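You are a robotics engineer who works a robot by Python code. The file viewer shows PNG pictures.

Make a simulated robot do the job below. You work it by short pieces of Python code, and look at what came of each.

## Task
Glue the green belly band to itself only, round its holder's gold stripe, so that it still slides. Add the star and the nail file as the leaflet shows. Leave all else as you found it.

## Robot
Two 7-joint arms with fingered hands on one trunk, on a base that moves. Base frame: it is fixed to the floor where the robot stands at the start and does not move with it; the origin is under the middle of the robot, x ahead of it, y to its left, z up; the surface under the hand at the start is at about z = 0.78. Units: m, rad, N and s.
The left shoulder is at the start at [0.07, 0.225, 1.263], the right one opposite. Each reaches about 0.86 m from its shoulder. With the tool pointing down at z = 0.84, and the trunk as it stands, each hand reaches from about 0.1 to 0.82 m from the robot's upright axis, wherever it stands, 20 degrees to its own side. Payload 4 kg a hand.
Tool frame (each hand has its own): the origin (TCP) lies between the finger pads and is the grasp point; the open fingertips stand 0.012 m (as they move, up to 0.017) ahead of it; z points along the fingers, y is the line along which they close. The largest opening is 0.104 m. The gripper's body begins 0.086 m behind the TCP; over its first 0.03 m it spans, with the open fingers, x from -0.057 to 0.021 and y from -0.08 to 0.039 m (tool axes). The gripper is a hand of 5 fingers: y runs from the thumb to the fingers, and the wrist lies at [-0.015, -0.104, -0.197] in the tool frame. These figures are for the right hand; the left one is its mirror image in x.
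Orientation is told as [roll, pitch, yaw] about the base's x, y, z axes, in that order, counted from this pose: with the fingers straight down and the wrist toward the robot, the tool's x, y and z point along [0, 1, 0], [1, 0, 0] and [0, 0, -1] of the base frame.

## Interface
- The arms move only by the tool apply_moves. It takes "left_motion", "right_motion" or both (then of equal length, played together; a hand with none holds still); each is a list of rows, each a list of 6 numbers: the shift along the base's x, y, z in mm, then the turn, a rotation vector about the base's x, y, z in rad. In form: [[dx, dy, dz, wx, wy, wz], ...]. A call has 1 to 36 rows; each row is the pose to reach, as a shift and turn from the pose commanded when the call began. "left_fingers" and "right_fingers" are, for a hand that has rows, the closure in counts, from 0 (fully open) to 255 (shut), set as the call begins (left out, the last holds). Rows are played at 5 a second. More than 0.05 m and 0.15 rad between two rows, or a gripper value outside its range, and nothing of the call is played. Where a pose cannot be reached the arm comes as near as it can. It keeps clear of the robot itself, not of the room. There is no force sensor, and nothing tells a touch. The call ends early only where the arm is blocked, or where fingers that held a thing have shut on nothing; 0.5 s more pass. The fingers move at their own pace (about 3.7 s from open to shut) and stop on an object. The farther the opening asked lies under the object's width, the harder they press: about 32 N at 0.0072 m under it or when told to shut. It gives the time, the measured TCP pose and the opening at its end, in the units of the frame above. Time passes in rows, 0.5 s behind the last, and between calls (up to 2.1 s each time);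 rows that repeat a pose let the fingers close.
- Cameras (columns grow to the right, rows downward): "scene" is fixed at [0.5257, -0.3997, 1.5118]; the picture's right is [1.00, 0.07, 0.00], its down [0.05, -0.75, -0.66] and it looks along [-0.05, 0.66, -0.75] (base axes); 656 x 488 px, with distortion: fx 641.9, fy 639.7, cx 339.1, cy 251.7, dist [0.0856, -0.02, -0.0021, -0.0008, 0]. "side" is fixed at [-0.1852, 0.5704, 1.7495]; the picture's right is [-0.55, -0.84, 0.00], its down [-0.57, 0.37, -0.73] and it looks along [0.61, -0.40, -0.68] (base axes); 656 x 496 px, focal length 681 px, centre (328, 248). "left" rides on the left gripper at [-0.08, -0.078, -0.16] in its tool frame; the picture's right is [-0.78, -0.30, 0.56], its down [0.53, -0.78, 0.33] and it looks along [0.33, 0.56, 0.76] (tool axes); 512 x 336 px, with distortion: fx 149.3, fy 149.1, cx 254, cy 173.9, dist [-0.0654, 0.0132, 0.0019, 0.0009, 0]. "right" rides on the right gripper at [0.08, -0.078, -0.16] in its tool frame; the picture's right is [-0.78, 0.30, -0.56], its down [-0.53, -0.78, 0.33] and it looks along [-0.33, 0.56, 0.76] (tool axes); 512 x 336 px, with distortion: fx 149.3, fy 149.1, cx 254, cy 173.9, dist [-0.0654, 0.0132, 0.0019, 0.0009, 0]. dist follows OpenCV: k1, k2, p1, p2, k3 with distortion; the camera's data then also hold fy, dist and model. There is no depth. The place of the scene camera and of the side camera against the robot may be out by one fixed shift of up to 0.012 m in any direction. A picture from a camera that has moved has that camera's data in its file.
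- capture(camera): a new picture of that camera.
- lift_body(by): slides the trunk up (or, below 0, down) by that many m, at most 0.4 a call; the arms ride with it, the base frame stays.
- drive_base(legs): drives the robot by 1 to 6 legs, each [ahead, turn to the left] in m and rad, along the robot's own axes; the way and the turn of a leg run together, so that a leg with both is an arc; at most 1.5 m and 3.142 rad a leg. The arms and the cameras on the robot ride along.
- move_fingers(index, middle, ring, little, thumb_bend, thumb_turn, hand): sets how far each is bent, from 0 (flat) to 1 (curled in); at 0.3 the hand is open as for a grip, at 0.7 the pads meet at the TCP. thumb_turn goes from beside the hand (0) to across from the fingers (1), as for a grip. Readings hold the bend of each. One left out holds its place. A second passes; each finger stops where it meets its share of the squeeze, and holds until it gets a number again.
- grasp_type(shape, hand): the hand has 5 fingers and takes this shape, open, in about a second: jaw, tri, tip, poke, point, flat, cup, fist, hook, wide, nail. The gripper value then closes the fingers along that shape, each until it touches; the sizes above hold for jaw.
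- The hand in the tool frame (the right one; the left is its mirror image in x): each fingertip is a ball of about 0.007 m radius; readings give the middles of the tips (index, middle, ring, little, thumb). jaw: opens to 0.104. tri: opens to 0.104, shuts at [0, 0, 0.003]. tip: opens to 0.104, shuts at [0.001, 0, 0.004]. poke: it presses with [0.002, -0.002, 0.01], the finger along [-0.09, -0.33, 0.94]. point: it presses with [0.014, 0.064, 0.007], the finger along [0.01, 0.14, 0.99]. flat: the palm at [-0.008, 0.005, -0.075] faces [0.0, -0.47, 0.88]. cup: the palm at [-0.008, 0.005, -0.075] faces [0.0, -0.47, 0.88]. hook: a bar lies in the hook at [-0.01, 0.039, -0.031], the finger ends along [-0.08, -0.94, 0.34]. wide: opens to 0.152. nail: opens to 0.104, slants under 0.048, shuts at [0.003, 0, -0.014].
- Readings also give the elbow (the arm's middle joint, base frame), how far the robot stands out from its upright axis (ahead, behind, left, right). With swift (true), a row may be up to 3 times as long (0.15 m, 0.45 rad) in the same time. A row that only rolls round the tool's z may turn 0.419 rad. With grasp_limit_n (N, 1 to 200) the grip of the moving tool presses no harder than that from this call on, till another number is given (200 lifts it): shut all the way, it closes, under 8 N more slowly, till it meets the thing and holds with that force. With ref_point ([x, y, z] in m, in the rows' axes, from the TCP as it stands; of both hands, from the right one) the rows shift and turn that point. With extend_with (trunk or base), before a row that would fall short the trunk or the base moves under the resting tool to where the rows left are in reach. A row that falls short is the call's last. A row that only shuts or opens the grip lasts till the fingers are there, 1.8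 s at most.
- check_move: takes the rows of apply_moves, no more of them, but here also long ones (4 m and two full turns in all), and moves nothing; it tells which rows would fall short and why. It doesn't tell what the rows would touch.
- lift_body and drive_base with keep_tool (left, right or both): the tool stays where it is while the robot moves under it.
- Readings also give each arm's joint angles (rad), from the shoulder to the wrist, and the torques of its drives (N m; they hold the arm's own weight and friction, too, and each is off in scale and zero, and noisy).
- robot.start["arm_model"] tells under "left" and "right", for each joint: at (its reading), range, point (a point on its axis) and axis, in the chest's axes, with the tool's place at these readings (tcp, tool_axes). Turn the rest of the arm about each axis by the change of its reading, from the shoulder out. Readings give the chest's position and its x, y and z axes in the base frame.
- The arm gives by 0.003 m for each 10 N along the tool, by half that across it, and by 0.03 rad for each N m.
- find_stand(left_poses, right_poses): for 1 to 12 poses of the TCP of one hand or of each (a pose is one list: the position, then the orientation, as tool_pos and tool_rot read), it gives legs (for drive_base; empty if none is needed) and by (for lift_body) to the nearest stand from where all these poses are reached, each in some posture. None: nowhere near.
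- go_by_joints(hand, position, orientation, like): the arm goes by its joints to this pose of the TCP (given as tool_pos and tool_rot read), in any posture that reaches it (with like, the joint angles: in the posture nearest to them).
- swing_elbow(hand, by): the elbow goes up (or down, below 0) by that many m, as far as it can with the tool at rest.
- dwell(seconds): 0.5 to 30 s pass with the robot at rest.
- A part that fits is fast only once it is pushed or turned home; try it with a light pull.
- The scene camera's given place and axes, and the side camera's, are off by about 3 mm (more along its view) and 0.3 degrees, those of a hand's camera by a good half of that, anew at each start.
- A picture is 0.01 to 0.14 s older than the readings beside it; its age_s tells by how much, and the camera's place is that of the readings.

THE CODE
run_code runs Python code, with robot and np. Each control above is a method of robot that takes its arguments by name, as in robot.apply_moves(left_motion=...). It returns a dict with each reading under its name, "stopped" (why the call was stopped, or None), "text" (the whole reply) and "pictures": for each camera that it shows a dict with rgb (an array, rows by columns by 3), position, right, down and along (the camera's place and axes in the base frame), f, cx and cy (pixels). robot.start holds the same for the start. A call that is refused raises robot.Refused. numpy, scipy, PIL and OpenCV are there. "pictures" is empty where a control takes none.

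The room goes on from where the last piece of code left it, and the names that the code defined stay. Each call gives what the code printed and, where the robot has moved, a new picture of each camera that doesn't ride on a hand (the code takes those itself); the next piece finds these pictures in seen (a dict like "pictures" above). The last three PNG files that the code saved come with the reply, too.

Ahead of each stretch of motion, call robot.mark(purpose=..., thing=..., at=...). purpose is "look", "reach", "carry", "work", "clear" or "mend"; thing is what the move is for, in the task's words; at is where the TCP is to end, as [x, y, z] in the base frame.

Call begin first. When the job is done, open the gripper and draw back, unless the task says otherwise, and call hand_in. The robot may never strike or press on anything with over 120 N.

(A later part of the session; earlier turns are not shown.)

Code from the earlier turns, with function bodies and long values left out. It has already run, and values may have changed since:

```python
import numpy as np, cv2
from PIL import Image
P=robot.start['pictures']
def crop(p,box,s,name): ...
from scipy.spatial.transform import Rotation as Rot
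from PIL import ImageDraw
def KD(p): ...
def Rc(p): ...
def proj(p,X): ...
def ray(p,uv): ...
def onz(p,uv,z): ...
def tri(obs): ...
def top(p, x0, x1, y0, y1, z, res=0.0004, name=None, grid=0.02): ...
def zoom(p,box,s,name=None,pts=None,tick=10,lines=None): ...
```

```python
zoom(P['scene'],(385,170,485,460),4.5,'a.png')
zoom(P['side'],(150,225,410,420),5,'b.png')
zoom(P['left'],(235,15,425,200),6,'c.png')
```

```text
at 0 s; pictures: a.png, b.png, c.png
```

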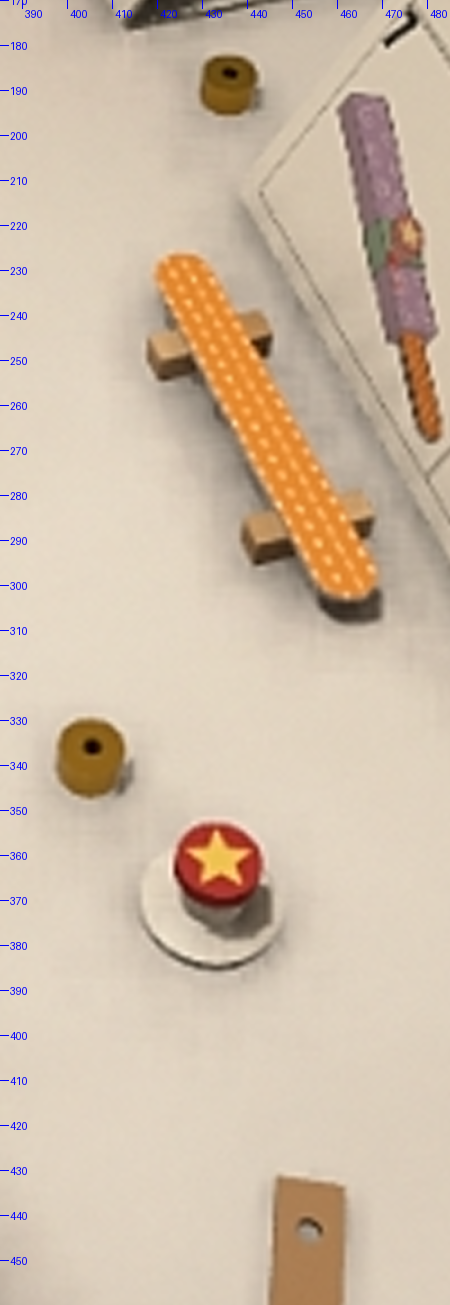

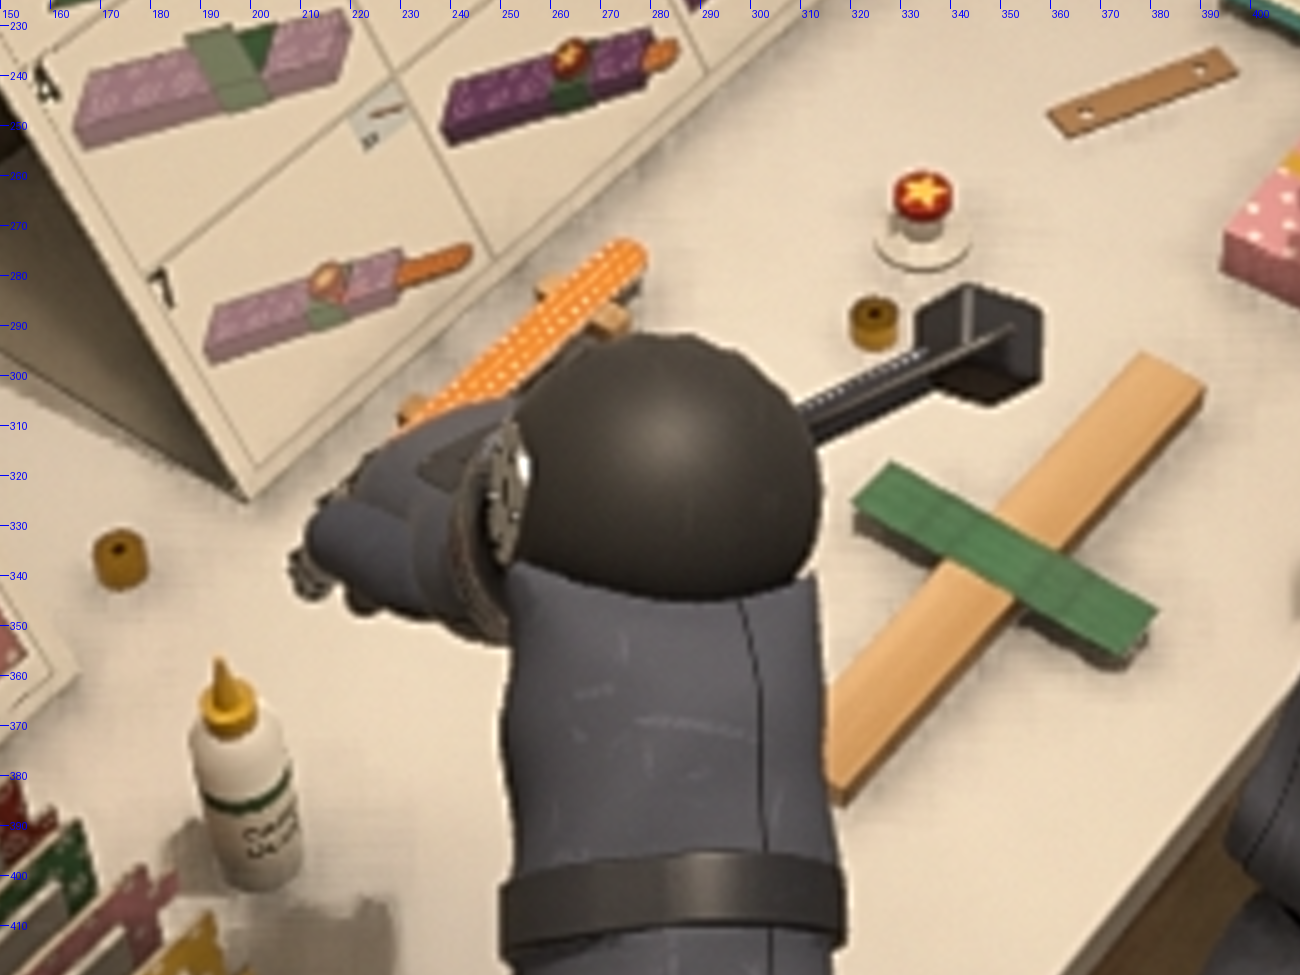

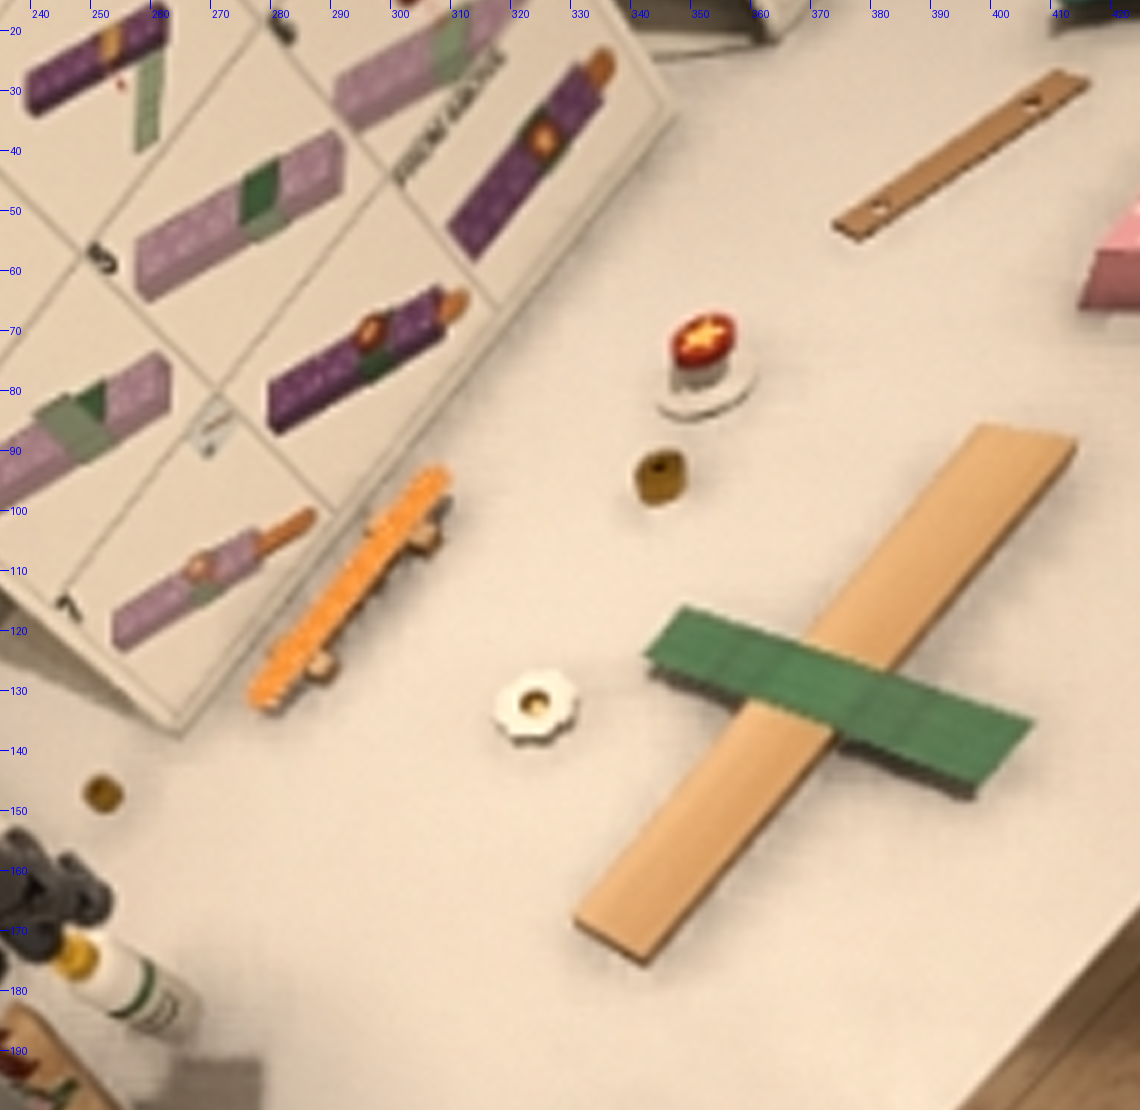

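```python
from scipy.optimize import least_squares
obs={
'bFL':{'scene':(350.0,295.0),'side':(320.0,325.1),'left':(342.0,124.1),'right':(129.3,116.8)},
'bFR':{'scene':(355.7,309.6),'side':(328.3,317.0),'left':(349.0,115.8),'right':(146.3,122.2)},
'bNL':{'scene':(265.9,315.4),'side':(374.0,356.1),'left':(397.4,145.8),'right':(101.2,181.8)},
'bNR':{'side':(382.1,346.9),'left':(407.8,135.3),'right':(123.0,185.3)},
'sLN':{'scene':(280.9,254.0),'side':(318.4,383.5),'left':(342.3,174.4),'right':(0.5,129.7)},
'sLF':{'scene':(300.7,249.9),'left':(330.4,167.3),'right':(18.3,111.8)},
'sRF':{'scene':(346.9,381.4),'side':(378.4,295.0),'left':(398.2,85.4),'right':(198.5,158.7)},
'sRN':{'side':(391.3,302.0),'left':(414.7,87.9),'right':(195.7,172.5)},
'flower':{'scene':(360.7,275.7),'left':(324.1,132.1),'right':(113,100.3)},
'star':{'scene':(433.4,361.0),'side':(334.6,263.1),'left':(352.3,71.0),'right':(212.2,115.2)},
'bead':{'scene':(405.5,335.9),'side':(324.9,287.5),'left':(344.8,92.8),'right':(184.7,114.7)},
'bead2':{'scene':(436.1,186.3),'side':(173.8,334.6)},
'gtip':{'scene':(350.0,128.8),'side':(193.7,356.8)},
'lc':{'scene':(442.7,212.8),'side':(201.2,318.4),'left':(264.0,134.6)},
'h1':{'scene':(453.6,443.0),'side':(367.2,247.6),'left':(381.7,49.2)},
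'c1':{'scene':(446.5,431.2),'side':(363.9,252.2),'left':(378.2,54.8)},
'c2':{'scene':(461.8,433.6),'side':(359.3,247.8),'left':(373.6,52.1)},
'hFR':{'scene':(276.1,108.4),'left':(228.2,258.6)},
'hFL':{'scene':(274.1,97.6),'left':(220.7,265.2)},
'hNL':{'scene':(197.4,105.4),'left':(242.8,325.7)},
'hNR':{'scene':(198.4,116.5),'left':(252.3,319.2)},
'hNRb':{'scene':(199.3,121.6),'left':(255.2,317.1)},
'hFRb':{'scene':(276.6,113.4),'left':(230.9,258.0)},
}
cams=['scene','side','left','right']
def adj(p,d):
    q=dict(p); R=Rot.from_rotvec(d[3:]).as_matrix()
    q['position']=np.array(p['position'])+d[:3]
    for k in('right','down','along'): q[k]=R@np.array(p[k])
    return q
names=list(obs)
X0=np.array([tri([(P[c],uv) for c,uv in obs[n].items()])[0] for n in names])
def res(x):
    sh=x[:6].reshape(2,3); d=x[6:30].reshape(4,6).copy(); X=x[30:].reshape(-1,3)
    r=list(sh.ravel()/0.007)
    for i in range(4):
        s=1 if i<2 else 0.55
        r+=list(d[i,:3]/(0.002*s))+list(d[i,3:]/(0.004*s))
    d[:2,:3]+=sh
    Q={c:adj(P[c],d[i]) for i,c in enumerate(cams)}
    for n,Xi in zip(names,X):
        for c,uv in obs[n].items(): r+=list((proj(Q[c],Xi)-uv)/0.35)
    return np.array(r)
sol=least_squares(res,np.concatenate([np.zeros(30),X0.ravel()]),x_scale=0.001)
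x=sol.x; print(sol.cost*2,len(sol.fun)-len(x)); print(x[:6]);print(x[6:30].reshape(4,6))
F=dict(zip(names,x[30:].reshape(-1,3)))
for n in F: print(n,F[n])
DD=x[6:30].reshape(4,6).copy(); DD[:2,:3]+=x[:6].reshape(2,3)
Q={c:adj(P[c],DD[i]) for i,c in enumerate(cams)}
```

```text
38.53442369441962 67
[-0.0015 -0.0023 -0.0106  0.0013 -0.0019 -0.0018]
[[-0.0001 -0.0002 -0.0009  0.001  -0.005  -0.0005]
 [ 0.0001 -0.0002 -0.0001 -0.002   0.0019  0.0046]
 [ 0.0002  0.0007  0.0002  0.0004  0.      0.0008]
 [-0.0002 -0.0006  0.0001 -0.0007  0.0007 -0.0016]]
bFL [0.5048 0.1384 0.7967]
bFR [0.514  0.1145 0.7959]
bNL [0.3946 0.0965 0.7951]
bNR [0.4032 0.072  0.7955]
sLN [0.4002 0.2076 0.7939]
sLF [0.4273 0.2177 0.7952]
sRF [0.509  0.0041 0.7955]
sRN [ 0.4809 -0.0056  0.7961]
flower [0.5179 0.1781 0.7912]
star [0.6152 0.0337 0.8081]
bead [0.5817 0.0784 0.7938]
bead2 [0.6301 0.3709 0.7942]
gtip [0.4887 0.383  0.8914]
lc [0.639 0.313 0.793]
h1 [ 0.638  -0.0617  0.7851]
c1 [ 0.6306 -0.0473  0.7844]
c2 [ 0.6484 -0.0486  0.7837]
hFR [0.3464 0.556  0.7949]
hFL [0.3387 0.5866 0.7959]
hNL [0.2035 0.554  0.7937]
hNR [0.2102 0.527  0.7897]
hNRb [0.2104 0.5259 0.7794]
hFRb [0.3467 0.5552 0.7846]
at 0 s; pictures: none, as the robot has not moved
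```

```python
zoom(P['scene'],(540,40,620,120),8,'a.png')
zoom(P['side'],(110,75,340,330),4.5,'b.png')
zoom(P['scene'],(540,380,656,480),8,'c.png')
```

```text
at 0 s; pictures: a.png, b.png, c.png
```

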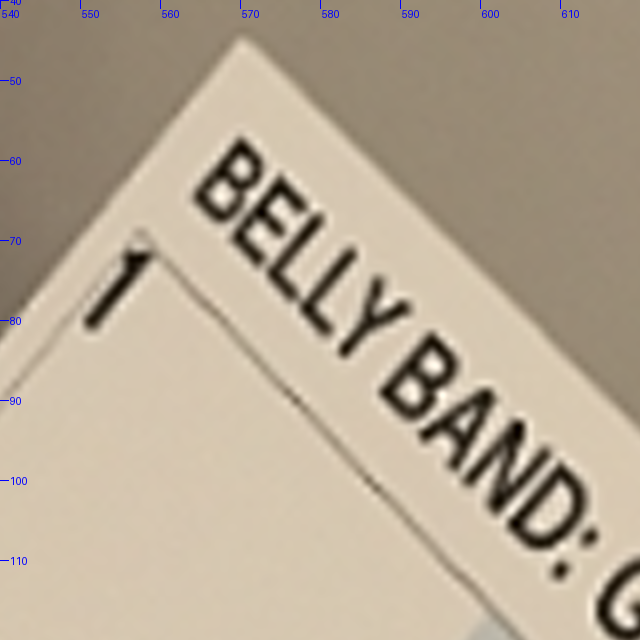

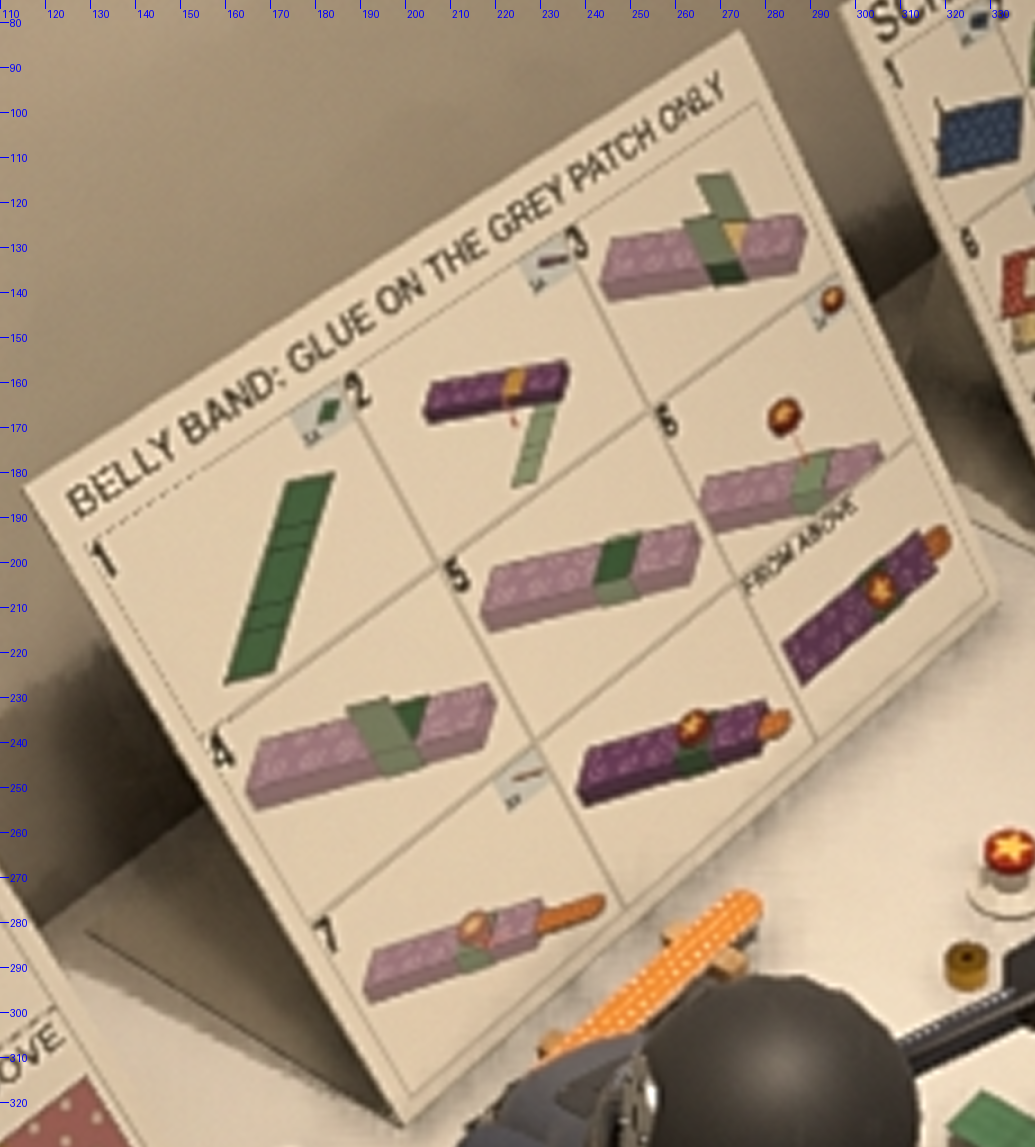

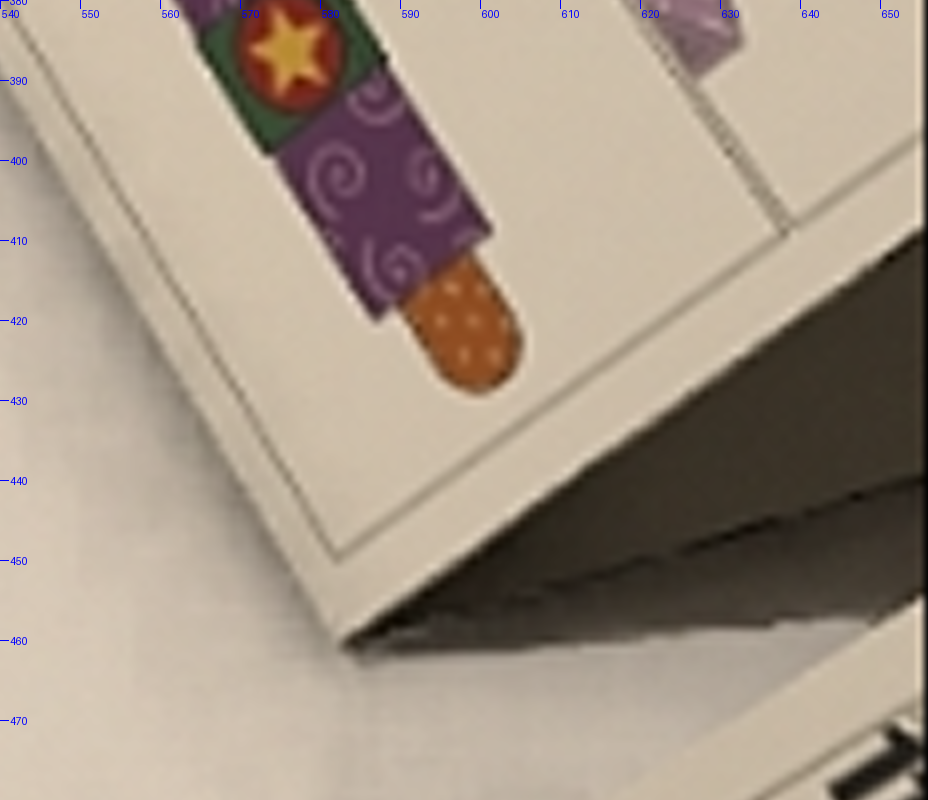

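```python
TL,e=tri([(Q['scene'],(570.2,44.0)),(Q['side'],(114.8,182.8))]);print(TL,e)
BR,e=tri([(Q['scene'],(582.2,450.0)),(Q['side'],(329.0,207.0))]);print(BR,e)
BL=F['lc']
ex=(BR-BL)/np.linalg.norm(BR-BL); ey=TL-BL; ey-=ex*(ey@ex); Hh=np.linalg.norm(ey); ey/=Hh
print(ex,ey,Hh,np.linalg.norm(BR-BL))
def leaf(p,name,res=0.0003):
    a=np.arange(-0.01,0.38,res); b=np.arange(Hh,-0.01,-res)
    A,B=np.meshgrid(a,b)
    uv=proj(p,BL+A[...,None]*ex+B[...,None]*ey).astype(np.float32)
    Image.fromarray(cv2.remap(p['rgb'],uv[...,0],uv[...,1],cv2.INTER_CUBIC)).save(name)
leaf(Q['scene'],'a.png');leaf(Q['side'],'b.png');leaf(Q['right'],'c.png')
```

```text
[0.7706 0.3745 1.0479] [array([ 0.3, -0.3]), array([0.2, 0.2])]
[ 0.7825 -0.0612  0.7928] [array([ 0.4, -0.2]), array([0.2, 0.1])]
[ 0.3581 -0.9337 -0.0006] [0.4618 0.1766 0.8692] 0.2931572626834255 0.4007303999470452
at 0 s; pictures: a.png, b.png, c.png
```

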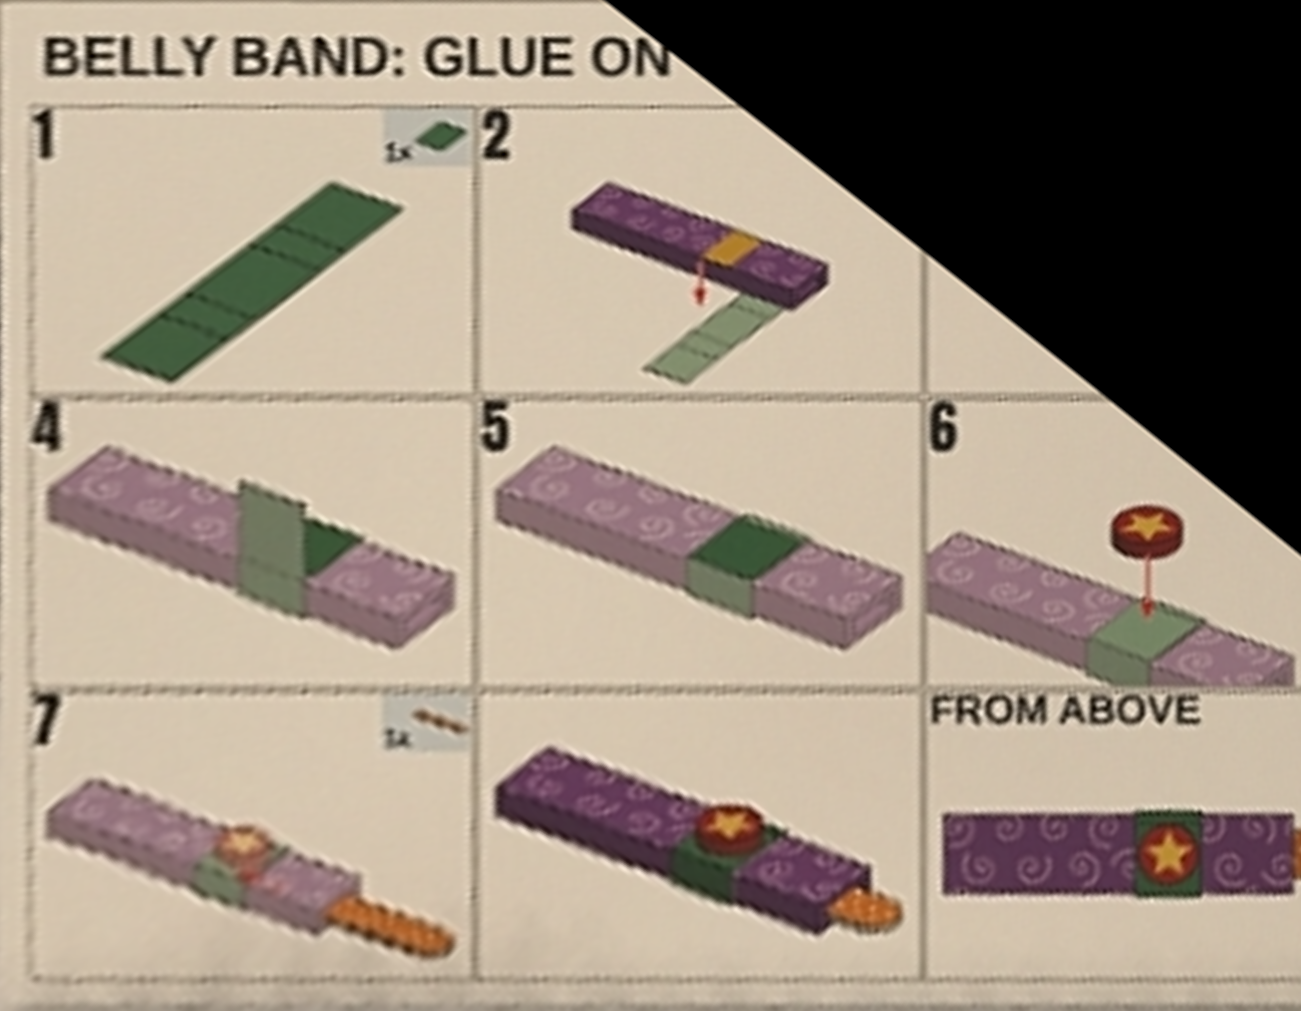

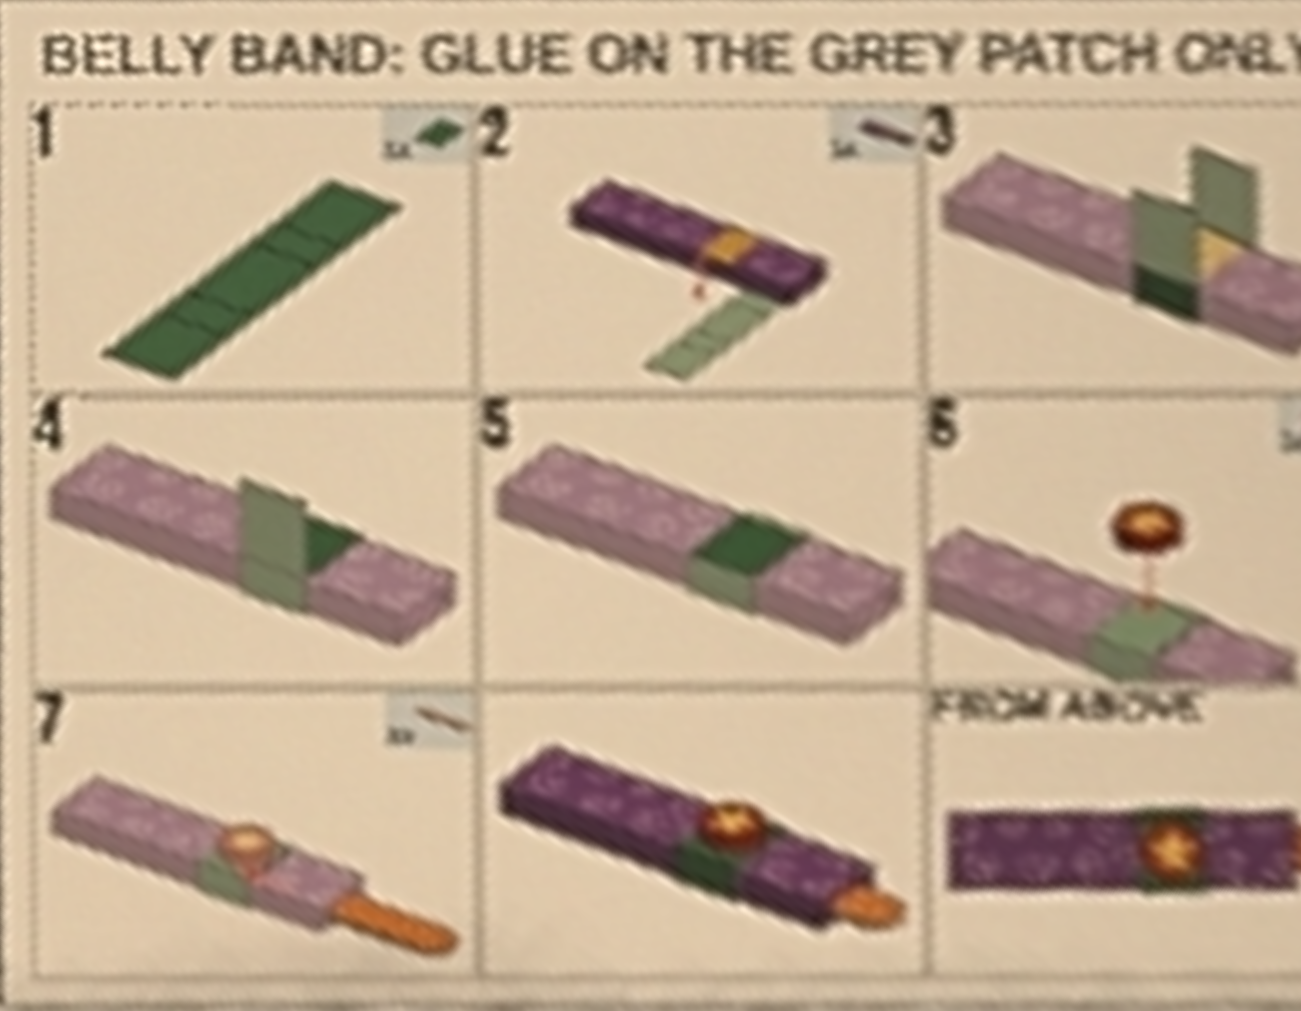

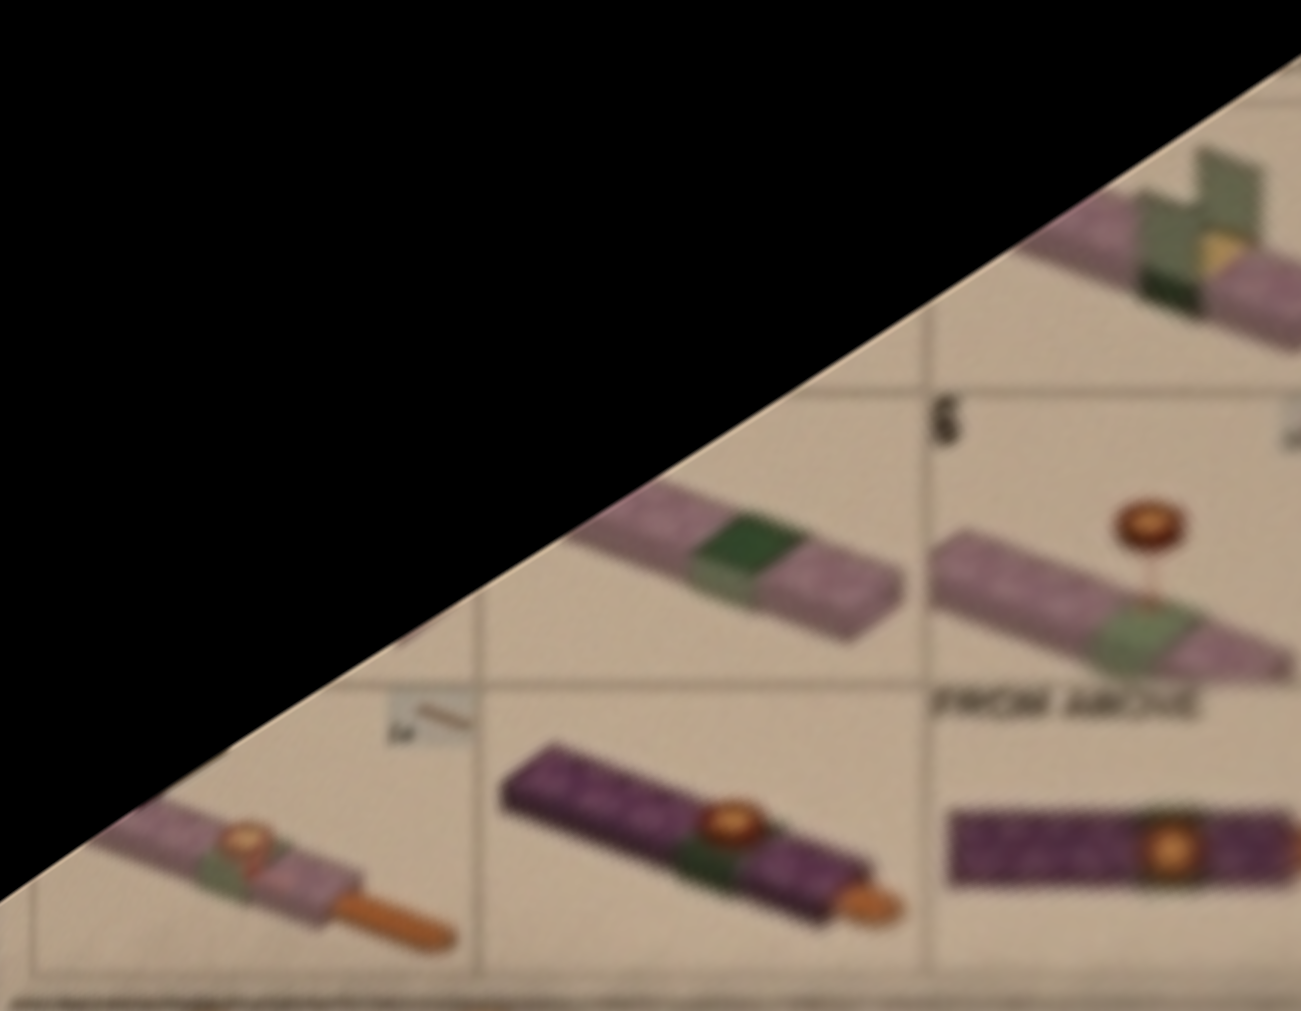

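```python
def cap(c,n=1):
    ims=[]
    for i in range(n):
        r=robot.capture(camera=c); p=r['pictures'][c]; ims.append(p['rgb'].astype(float))
    p=dict(p); p['rgb']=np.clip(np.mean(ims,0)+0.5,0,255).astype(np.uint8); p['r']={k:v for k,v in r.items() if k!='pictures'}
    return p
s=cap('scene',1); print(s['r']['text'])
th=np.radians(20.95); U=np.array([np.cos(th),np.sin(th),0]); V=np.array([-np.sin(th),np.cos(th),0]); Z=np.array([0,0,1.])
O=np.mean([F[k] for k in('sLN','sLF','sRF','sRN')],0); O[2]=0; print(O)
def W(u,v,z): return O+u*U+v*V+z*Z
def L(X): X=np.asarray(X)-O; return np.array([X@U,X@V,X@Z]).T
for n in F: print(n,L(F[n]))
def tv(p,u0,u1,v0,v1,z,res=0.0002,name=None,grid=0.01,gain=None):
    us=np.arange(u1,u0,-res); vs=np.arange(v1,v0,-res)
    A,B=np.meshgrid(us,vs,indexing='ij')
    uv=proj(p,O+A[...,None]*U+B[...,None]*V+z*Z).astype(np.float32)
    a=cv2.remap(p['rgb'],uv[...,0],uv[...,1],cv2.INTER_CUBIC)
    if gain: a=np.clip(255*(a/255.)**gain,0,255).astype(np.uint8)
    im=Image.fromarray(a); d=ImageDraw.Draw(im,'RGBA')
    if grid:
        for x in np.arange(np.ceil(u0/grid)*grid,u1,grid):
            r=(u1-x)/res; d.line([(0,r),(im.width,r)],fill=(0,0,255,45)); d.text((2,r),'%.0f'%(x*1000),fill=(0,0,255,255))
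        for y in np.arange(np.ceil(v0/grid)*grid,v1,grid):
            c=(v1-y)/res; d.line([(c,0),(c,im.height)],fill=(0,0,255,45)); d.text((c+2,2),'%.0f'%(y*1000),fill=(0,0,255,255))
    if name: im.save(name)
    return im
def hcat(ims,name):
    H=max(i.height for i in ims); im=Image.new('RGB',(sum(i.width for i in ims)+4*len(ims),H)); x=0
    for i in ims: im.paste(i,(x,0)); x+=i.width+4
    im.save(name); return im
from scipy.ndimage import map_coordinates
us=np.arange(-0.065,0.065,0.00025)
for c in cams:
    vs=np.linspace(-0.009,0.009,40) if c!='scene' else np.linspace(-0.005,0.009,40)
    A,B=np.meshgrid(us,vs,indexing='ij'); uv=proj(Q[c],O+A[...,None]*U+B[...,None]*V+0.7958*Z)
    g=map_coordinates(Q[c]['rgb'][...,1].astype(float),[uv[...,1],uv[...,0]],order=3).mean(1)
    from scipy.signal import find_peaks
    pk,pr=find_peaks(-g,prominence=2.5); print(c,np.round(us[pk]*1000,1),np.round(pr['prominences'],1))
tv(Q['scene'],0.03,0.25,-0.17,0.28,0.796,0.00035,'a.png',0.02)
hcat([tv(Q[c],-0.11,0.22,0.2,0.58,0.795,0.0006,None,0.02) for c in('scene','left')],'b.png')
```

```text
taken
[0.4544 0.106  0.    ]
bFL [0.0587 0.0122 0.7967]
bFR [ 0.0588 -0.0133  0.7959]
bNL [-0.0592  0.0125  0.7951]
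bNR [-0.0599 -0.0134  0.7955]
sLN [-0.0142  0.1143  0.7939]
sLF [0.0147 0.114  0.7952]
sRF [ 0.0146 -0.1147  0.7955]
sRN [-0.0151 -0.1137  0.7961]
flower [0.0852 0.0446 0.7912]
star [ 0.1244 -0.125   0.8081]
bead [ 0.1091 -0.0712  0.7938]
bead2 [0.2588 0.1846 0.7942]
gtip [0.1311 0.2464 0.8914]
lc [0.2464 0.1273 0.793 ]
h1 [ 0.1116 -0.2222  0.7851]
c1 [ 0.1097 -0.2061  0.7844]
c2 [ 0.1259 -0.2137  0.7837]
hFR [0.0601 0.4589 0.7949]
hFL [0.0638 0.4902 0.7959]
hNL [-0.0741  0.5081  0.7937]
hNR [-0.0775  0.4805  0.7897]
hNRb [-0.0777  0.4794  0.7794]
hFRb [0.0601 0.458  0.7846]
scene [-58.5 -31.5 -16.7  16.8  30.5  57.3] [28.5 10.2  6.1  5.8 16.  10.1]
side [-58.  -31.2 -16.2  17.3  31.8  56.8] [ 7.2 62.6  5.4  7.1 14.2  8.5]
left [-58.2 -32.  -17.   17.   30.8  56. ] [ 8.5 75.1  5.7  4.9 13.5  5.1]
right [-57.7 -32.  -17.   16.8  31. ] [ 3.2 65.   2.9  3.7 11.1]
at 0 s; pictures: a.png, b.png
```

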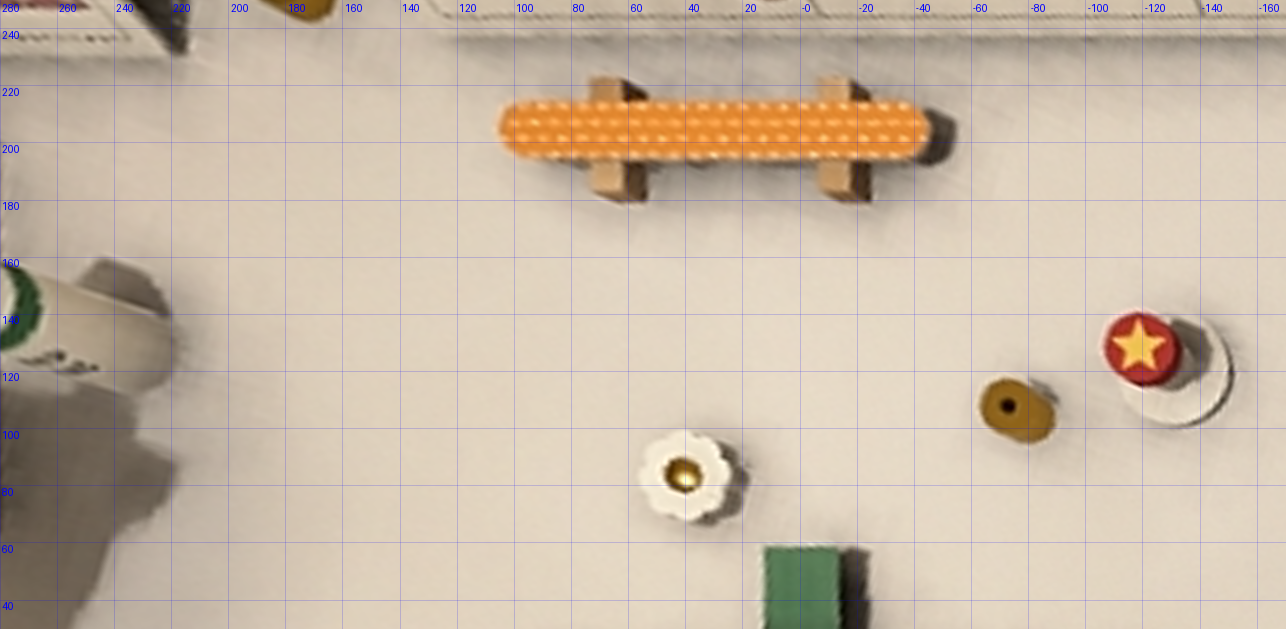

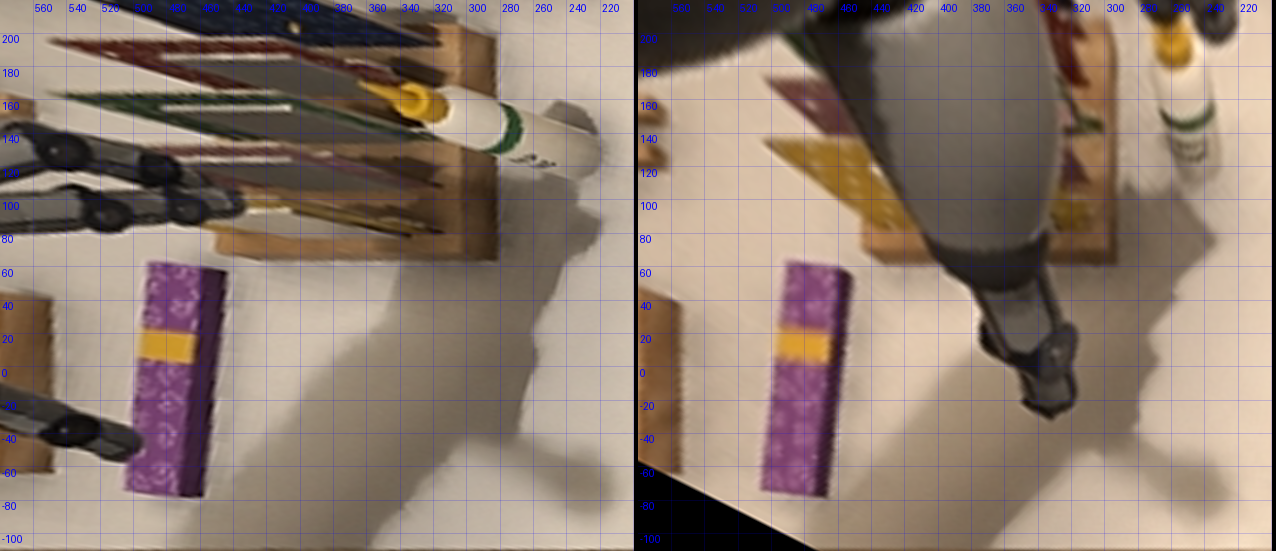

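```python
from scipy.spatial.transform import Slerp
from scipy.interpolate import CubicSpline, PchipInterpolator
R0=np.array([[0,1,0],[1,0,0],[0,0,-1.]]).T
def rpy2R(r): return Rot.from_euler('xyz',r).as_matrix()@R0
def R2rpy(R): return Rot.from_matrix(R@R0.T).as_euler('xyz')
def rv(a,deg): return Rot.from_rotvec(np.asarray(a,float)/np.linalg.norm(a)*np.radians(deg)).as_matrix()
def Rt(psi,pitch=0,roll=0):
    # psi: yaw from table axis U; pitch>0: tool y dips; roll>0: tool +x dips
    return rv(Z,psi+np.degrees(th))@rv([1,0,0],-roll)@rv([0,1,0],pitch)@R0
last=dict(robot.start)
def pose(h,r=None):
    r=r or last; return np.array(r[h+'_tool_pos']),rpy2R(r[h+'_tool_rot'])
cmd={h:(pose(h)[0],rpy2R([0,0,0])) for h in('left','right')}
AM=robot.start['arm_model']
def fk(h,q,chest=None):
    m=AM[h]; R=np.eye(3); t=np.zeros(3); pts=[]
    for i in range(7):
        p=np.array(m['point'][i]); pts.append(R@p+t)
        Ri=Rot.from_rotvec(np.array(m['axis'][i])*(q[i]-m['at'][i])).as_matrix()
        t=t+R@(p-Ri@p); R=R@Ri
    c=np.array(last['chest position']) if chest is None else chest
    return R@np.array(m['tcp'])+t+c,R@np.array(m['tool_axes']).T,np.array(pts)+c
def ik(h,p,R,q0,w=0.003,chest=None):
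    rg=np.array(AM[h]['range']); q0=np.clip(q0,rg[:,0]+0.021,rg[:,1]-0.021)
    def f(q):
        a,B,_=fk(h,q,chest); return np.concatenate([a-p,0.2*Rot.from_matrix(B@R.T).as_rotvec(),w*(q-q0)])
    s=least_squares(f,q0,bounds=(rg[:,0]+0.02,rg[:,1]-0.02)); return s.x,np.linalg.norm(s.fun[:6])
def path(h,way,v=0.035,w=0.12,n=None,start=None,ease=True):
    way=[start or cmd[h]]+list(way)
    ps=np.array([a for a,b in way]); Rs=Rot.from_matrix([b for a,b in way])
    d=[max(np.linalg.norm(ps[i+1]-ps[i])/v,(Rs[i+1]*Rs[i].inv()).magnitude()/w,1e-3) for i in range(len(way)-1)]
    s=np.concatenate([[0],np.cumsum(d)])
    fp=PchipInterpolator(s,ps); fr=Slerp(s,Rs)
    N=n or int(np.ceil(s[-1]*1.05+(2 if ease else 0)))
    while True:
        vel=np.ones(N)
        if ease and N>=3:
            k=np.arange(N)+0.5; m=min(2.5,N/2); vel=np.minimum(1,np.minimum(k,N-k)/m)
        ss=np.minimum(np.cumsum(vel)/vel.sum()*s[-1],s[-1])
        out=[(fp(a),fr(a).as_matrix()) for a in ss]
        al=[way[0]]+out
        if all(np.linalg.norm(al[i+1][0]-al[i][0])<0.049 and Rot.from_matrix(al[i+1][1]@al[i][1].T).magnitude()<0.147 for i in range(N)): return out
        N+=1
def rows(h,pl):
    p0,Rr=cmd[h]; return [list(map(float,np.concatenate([(p-p0)*1000,Rot.from_matrix(R@Rr.T).as_rotvec()]))) for p,R in pl]
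def tips(h,r=None):
    r=r or last; p,R=pose(h,r); return p+np.array(r[h+'_fingertips'])@R.T
def rep(hs=('left','right')):
    print('t',last['clock'],'stopped',last['stopped'],'chest',last['chest position'])
    for h in hs:
        p,R=pose(h); print(h,'uvz',np.round(L(p)*1000,1),'err mm',np.round((L(p)-L(cmd[h][0]))*1000,1),'rot err',np.round(Rot.from_matrix(R@cmd[h][1].T).as_rotvec(),3),'w',last[h+'_width'],last[h+'_shape'],last[h+'_bend'])
        print('  q',last[h+'_joint angles'],'tau',last[h+'_joint torques'],'elbow',last[h+'_elbow']); print('  tips',last[h+'_fingertips'])
def upd(r):
    global last
    last={k:v for k,v in r.items()}; return r
def go(left=None,right=None,lf=None,rf=None,show=True,**kw):
    pl={h:list(p) for h,p in(('left',left),('right',right)) if p is not None}
    n=max(len(p) for p in pl.values())
    for h in pl: pl[h]+= [pl[h][-1]]*(n-len(pl[h]))
    for i in range(0,n,36):
        a={h+'_motion':rows(h,pl[h][i:i+36]) for h in pl}
        if i==0:
            if lf is not None:a['left_fingers']=int(lf)
            if rf is not None:a['right_fingers']=int(rf)
        r=upd(robot.apply_moves(**a,**kw))
        for h in pl: cmd[h]=pl[h][i:i+36][-1]
        if r['stopped']:
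            print(r['text']); break
    if show: rep(tuple(pl))
    return r
def chk(left=None,right=None):
    a={h+'_motion':rows(h,p) for h,p in(('left',left),('right',right)) if p is not None}
    r=robot.check_move(**a); print(r['text']); return r
ZT=0.783
hc=W(-0.007,0.4833,0); hang=-7.2; ha=rv(Z,hang)@U
g=hc-0.042*ha
Rg=Rt(hang+90)
hover=(g+Z*(ZT+0.06),Rg)
pl=path('left',[(0.3*cmd['left'][0]+0.7*(g+Z*0.92),Rt(-21+0.7*104)),hover]); print(len(pl))
chk(left=pl)
q=np.array(last['left_joint angles'])
for p,R in pl+path('left',[(g+Z*0.798,Rg),hover,(W(0,0.062,0.84),Rt(0)),(W(0,0.062,0.81),Rt(0))],start=hover):
    q,e=ik('left',p,R,q); print(np.round(L(p),3),np.round(q,2),round(e,4),fk('left',q)[2][3])
```

```text
18
left hand would fall short: row 3, 4, 5, 6, 7, 8, 9, 10 (row 3: joint 4 at its end (1 is at the shoulder); short by 0.017 m and 0.122 rad; another posture of the arm reaches the last pose; with extend_with the robot looks for a place from which the rows are in reach)
left fingertips at the last pose, as now bent (base frame): [[0.227, 0.602, 0.84], [0.21, 0.599, 0.839], [0.193, 0.596, 0.843], [0.179, 0.59, 0.862], [0.249, 0.487, 0.841]]
[-0.009  0.244  0.972] [-0.41  0.79  0.35  2.49  0.68 -1.44  0.46] 0.0028 [-0.0031  0.4628  1.0476]
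[-0.01   0.253  0.972] [-0.42  0.77  0.38  2.49  0.66 -1.46  0.49] 0.0057 [-0.0081  0.4593  1.0456]
[-0.013  0.269  0.971] [-0.45  0.74  0.41  2.49  0.62 -1.49  0.55] 0.0095 [-0.0158  0.4532  1.042 ]
[-0.015  0.285  0.97 ] [-0.46  0.72  0.44  2.49  0.57 -1.53  0.61] 0.0122 [-0.0227  0.4469  1.0384]
[-0.018  0.301  0.968] [-0.48  0.69  0.47  2.49  0.52 -1.57  0.68] 0.0138 [-0.029   0.4405  1.0348]
[-0.02   0.316  0.965] [-0.49  0.66  0.49  2.49  0.46 -1.61  0.74] 0.014 [-0.0348  0.4336  1.0311]
[-0.023  0.332  0.962] [-0.5   0.63  0.5   2.49  0.4  -1.64  0.8 ] 0.0129 [-0.0402  0.4261  1.027 ]
[-0.026  0.348  0.958] [-0.51  0.6   0.51  2.49  0.33 -1.68  0.86] 0.0105 [-0.0456  0.418   1.0228]
[-0.028  0.364  0.953] [-0.52  0.56  0.52  2.49  0.26 -1.71  0.92] 0.0066 [-0.051   0.4091  1.0186]
[-0.031  0.38   0.948] [-0.53  0.53  0.53  2.49  0.2  -1.74  0.98] 0.0012 [-0.0567  0.3996  1.0145]
[-0.034  0.396  0.943] [-0.53  0.5   0.54  2.47  0.15 -1.77  1.03] 0.0 [-0.0577  0.3926  1.0102]
[-0.036  0.412  0.937] [-0.51  0.48  0.55  2.44  0.1  -1.8   1.08] 0.0 [-0.0564  0.3866  1.0057]
[-0.039  0.428  0.927] [-0.5   0.46  0.56  2.4   0.06 -1.82  1.14] 0.0 [-0.0552  0.38    1.0011]
[-0.041  0.444  0.91 ] [-0.49  0.43  0.56  2.34  0.   -1.81  1.2 ] 0.0 [-0.055   0.3711  0.9959]
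[-0.044  0.46   0.888] [-0.48  0.4   0.56  2.26 -0.05 -1.79  1.26] 0.0 [-0.0537  0.3615  0.9903]
[-0.047  0.476  0.863] [-0.46  0.37  0.56  2.17 -0.1  -1.77  1.33] 0.0 [-0.0502  0.3522  0.9843]
[-0.048  0.485  0.848] [-0.45  0.35  0.56  2.11 -0.12 -1.75  1.37] 0.0 [-0.0466  0.3473  0.9806]
[-0.049  0.489  0.843] [-0.44  0.35  0.56  2.09 -0.13 -1.75  1.38] 0.0 [-0.0452  0.3458  0.9794]
[-0.049  0.489  0.831] [-0.44  0.34  0.55  2.06 -0.14 -1.71  1.4 ] 0.0 [-0.0462  0.3426  0.9784]
[-0.049  0.489  0.807] [-0.44  0.32  0.52  2.   -0.16 -1.65  1.43] 0.0 [-0.0471  0.3364  0.9763]
[-0.049  0.489  0.805] [-0.44  0.32  0.52  1.99 -0.17 -1.64  1.43] 0.0 [-0.0471  0.336   0.9761]
[-0.049  0.489  0.843] [-0.44  0.34  0.56  2.09 -0.13 -1.75  1.39] 0.0 [-0.0453  0.3457  0.9794]
[-0.048  0.483  0.843] [-0.48  0.35  0.55  2.11 -0.1  -1.69  1.34] 0.0 [-0.0562  0.3478  0.985 ]
[-0.046  0.466  0.843] [-0.51  0.36  0.52  2.15 -0.09 -1.65  1.31] 0.0 [-0.0641  0.3483  0.9889]
[-0.043  0.439  0.843] [-0.52  0.36  0.45  2.19 -0.11 -1.63  1.28] 0.0 [-0.0672  0.3477  0.9901]
[-0.039  0.405  0.843] [-0.52  0.36  0.36  2.23 -0.14 -1.62  1.26] 0.0 [-0.0647  0.3464  0.9884]
[-0.034  0.364  0.843] [-0.49  0.36  0.25  2.27 -0.19 -1.63  1.25] 0.0 [-0.0562  0.3439  0.9833]
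[-0.029  0.32   0.843] [-0.43  0.35  0.12  2.28 -0.25 -1.65  1.22] 0.0 [-0.0418  0.3392  0.9753]
[-0.024  0.273  0.843] [-0.37  0.33 -0.01  2.28 -0.31 -1.67  1.19] 0.0 [-0.0228  0.3315  0.9658]
[-0.019  0.227  0.842] [-0.29  0.31 -0.14  2.26 -0.36 -1.68  1.15] 0.0 [-0.0013  0.3212  0.9564]
[-0.014  0.183  0.842] [-0.22  0.28 -0.25  2.22 -0.39 -1.68  1.11] 0.0 [0.0206 0.3097 0.9488]
[-0.009  0.143  0.842] [-0.15  0.25 -0.34  2.18 -0.41 -1.67  1.07] 0.0 [0.041  0.2989 0.9436]
[-0.005  0.109  0.841] [-0.09  0.23 -0.4   2.14 -0.4  -1.65  1.02] 0.0 [0.0583 0.2911 0.9407]
[-0.002  0.083  0.841] [-0.05  0.22 -0.45  2.11 -0.38 -1.62  0.97] 0.0 [0.0714 0.2881 0.9399]
[-0.001  0.067  0.84 ] [-0.03  0.23 -0.48  2.09 -0.33 -1.58  0.92] 0.0 [0.0792 0.2918 0.9408]
[0.    0.062 0.838] [-0.02  0.27 -0.48  2.09 -0.28 -1.53  0.87] 0.0 [0.0804 0.3016 0.943 ]
[0.    0.062 0.818] [-0.04  0.27 -0.49  2.04 -0.29 -1.47  0.9 ] 0.0 [0.0742 0.3026 0.9431]
[0.    0.062 0.81 ] [-0.05  0.27 -0.49  2.02 -0.29 -1.44  0.9 ] 0.0 [0.0723 0.3027 0.9431]
at 0 s; pictures: scene, side
```

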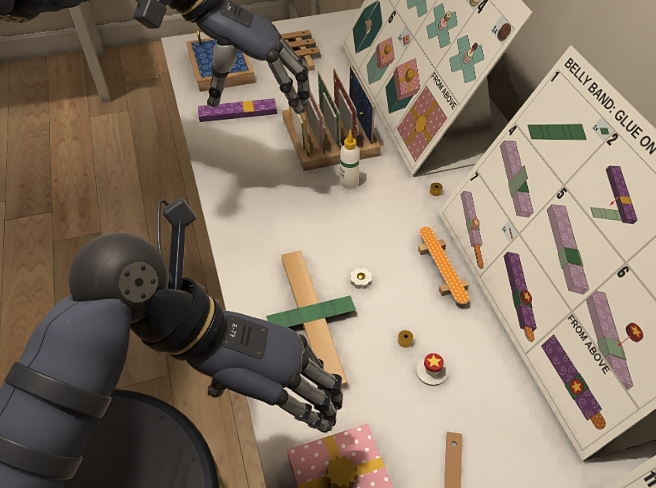

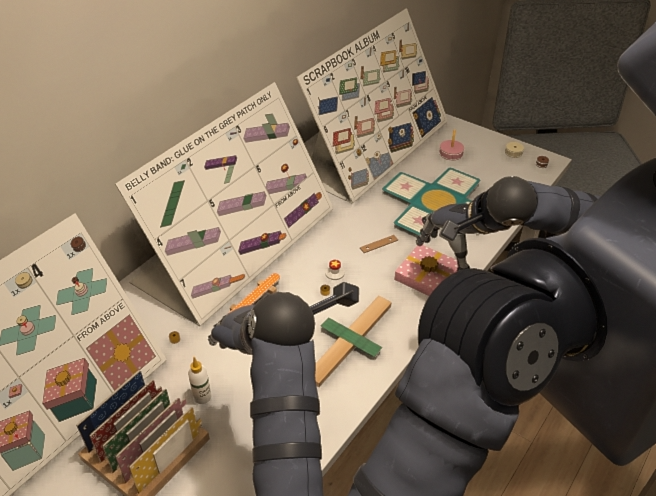

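```python
mid=0.45*cmd['left'][0]+0.55*hover[0]; mid[2]=0.888
pl=path('left',[(mid,Rt(-21+0.55*104)),hover])
r=chk(left=pl)
if 'fall short' not in r['text']:
    robot.mark(purpose='reach',thing='holder',at=list(map(float,g+Z*0.799)))
    upd(robot.grasp_type(shape='tri',hand='left')); rep(('left',))
    go(left=pl,lf=120)
    l1=cap('left'); zoom(l1,(0,0,512,336),2.5,'a.png',tick=20)
```

```text
every row is in reach
left fingertips at the last pose, as now bent (base frame): [[0.227, 0.602, 0.84], [0.21, 0.599, 0.839], [0.193, 0.596, 0.843], [0.179, 0.59, 0.862], [0.249, 0.487, 0.841]]
t 0.9 stopped None chest [0.0003, -0.0008, 1.2641]
left uvz [ -8.  240.4 972.5] err mm [0.  0.  0.1] rot err [-0.001  0.001 -0.001] w 0.1021 tri [0.31, 0.3, 0.92, 0.92, 0.3, 0.97]
  q [-0.4, 0.792, 0.337, 2.505, 0.679, -1.438, 0.454] tau [2.41, 8.08, 3.42, 3.79, -0.31, 0.67, -0.09] elbow [-0.0023, 0.4634, 1.0446]
  tips [[-0.0085, 0.058, 0.0033], [0.0092, 0.0594, 0.0042], [0.0249, -0.007, -0.0492], [0.0356, -0.0089, -0.0546], [-0.0003, -0.0589, 0.002]]
t 4.9 stopped None chest [0.0005, -0.0007, 1.2638]
left uvz [-49.5 488.1 842.1] err mm [-0.8 -0.5 -0.9] rot err [ 0.001 -0.003  0.003] w 0.0539 tri [0.49, 0.49, 0.95, 0.96, 0.51, 1.0]
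  q [-0.37, 0.243, 0.618, 2.096, -0.22, -1.731, 1.264] tau [0.26, 7.15, 2.0, 5.35, -0.75, 0.34, -0.06] elbow [-0.0294, 0.3158, 0.9605]
  tips [[-0.008, 0.0344, 0.0033], [0.0088, 0.0353, 0.0037], [0.0254, -0.0067, -0.0549], [0.0362, -0.0082, -0.0621], [-0.0005, -0.0346, 0.0023]]
at 5 s; pictures: scene, side, a.png
```

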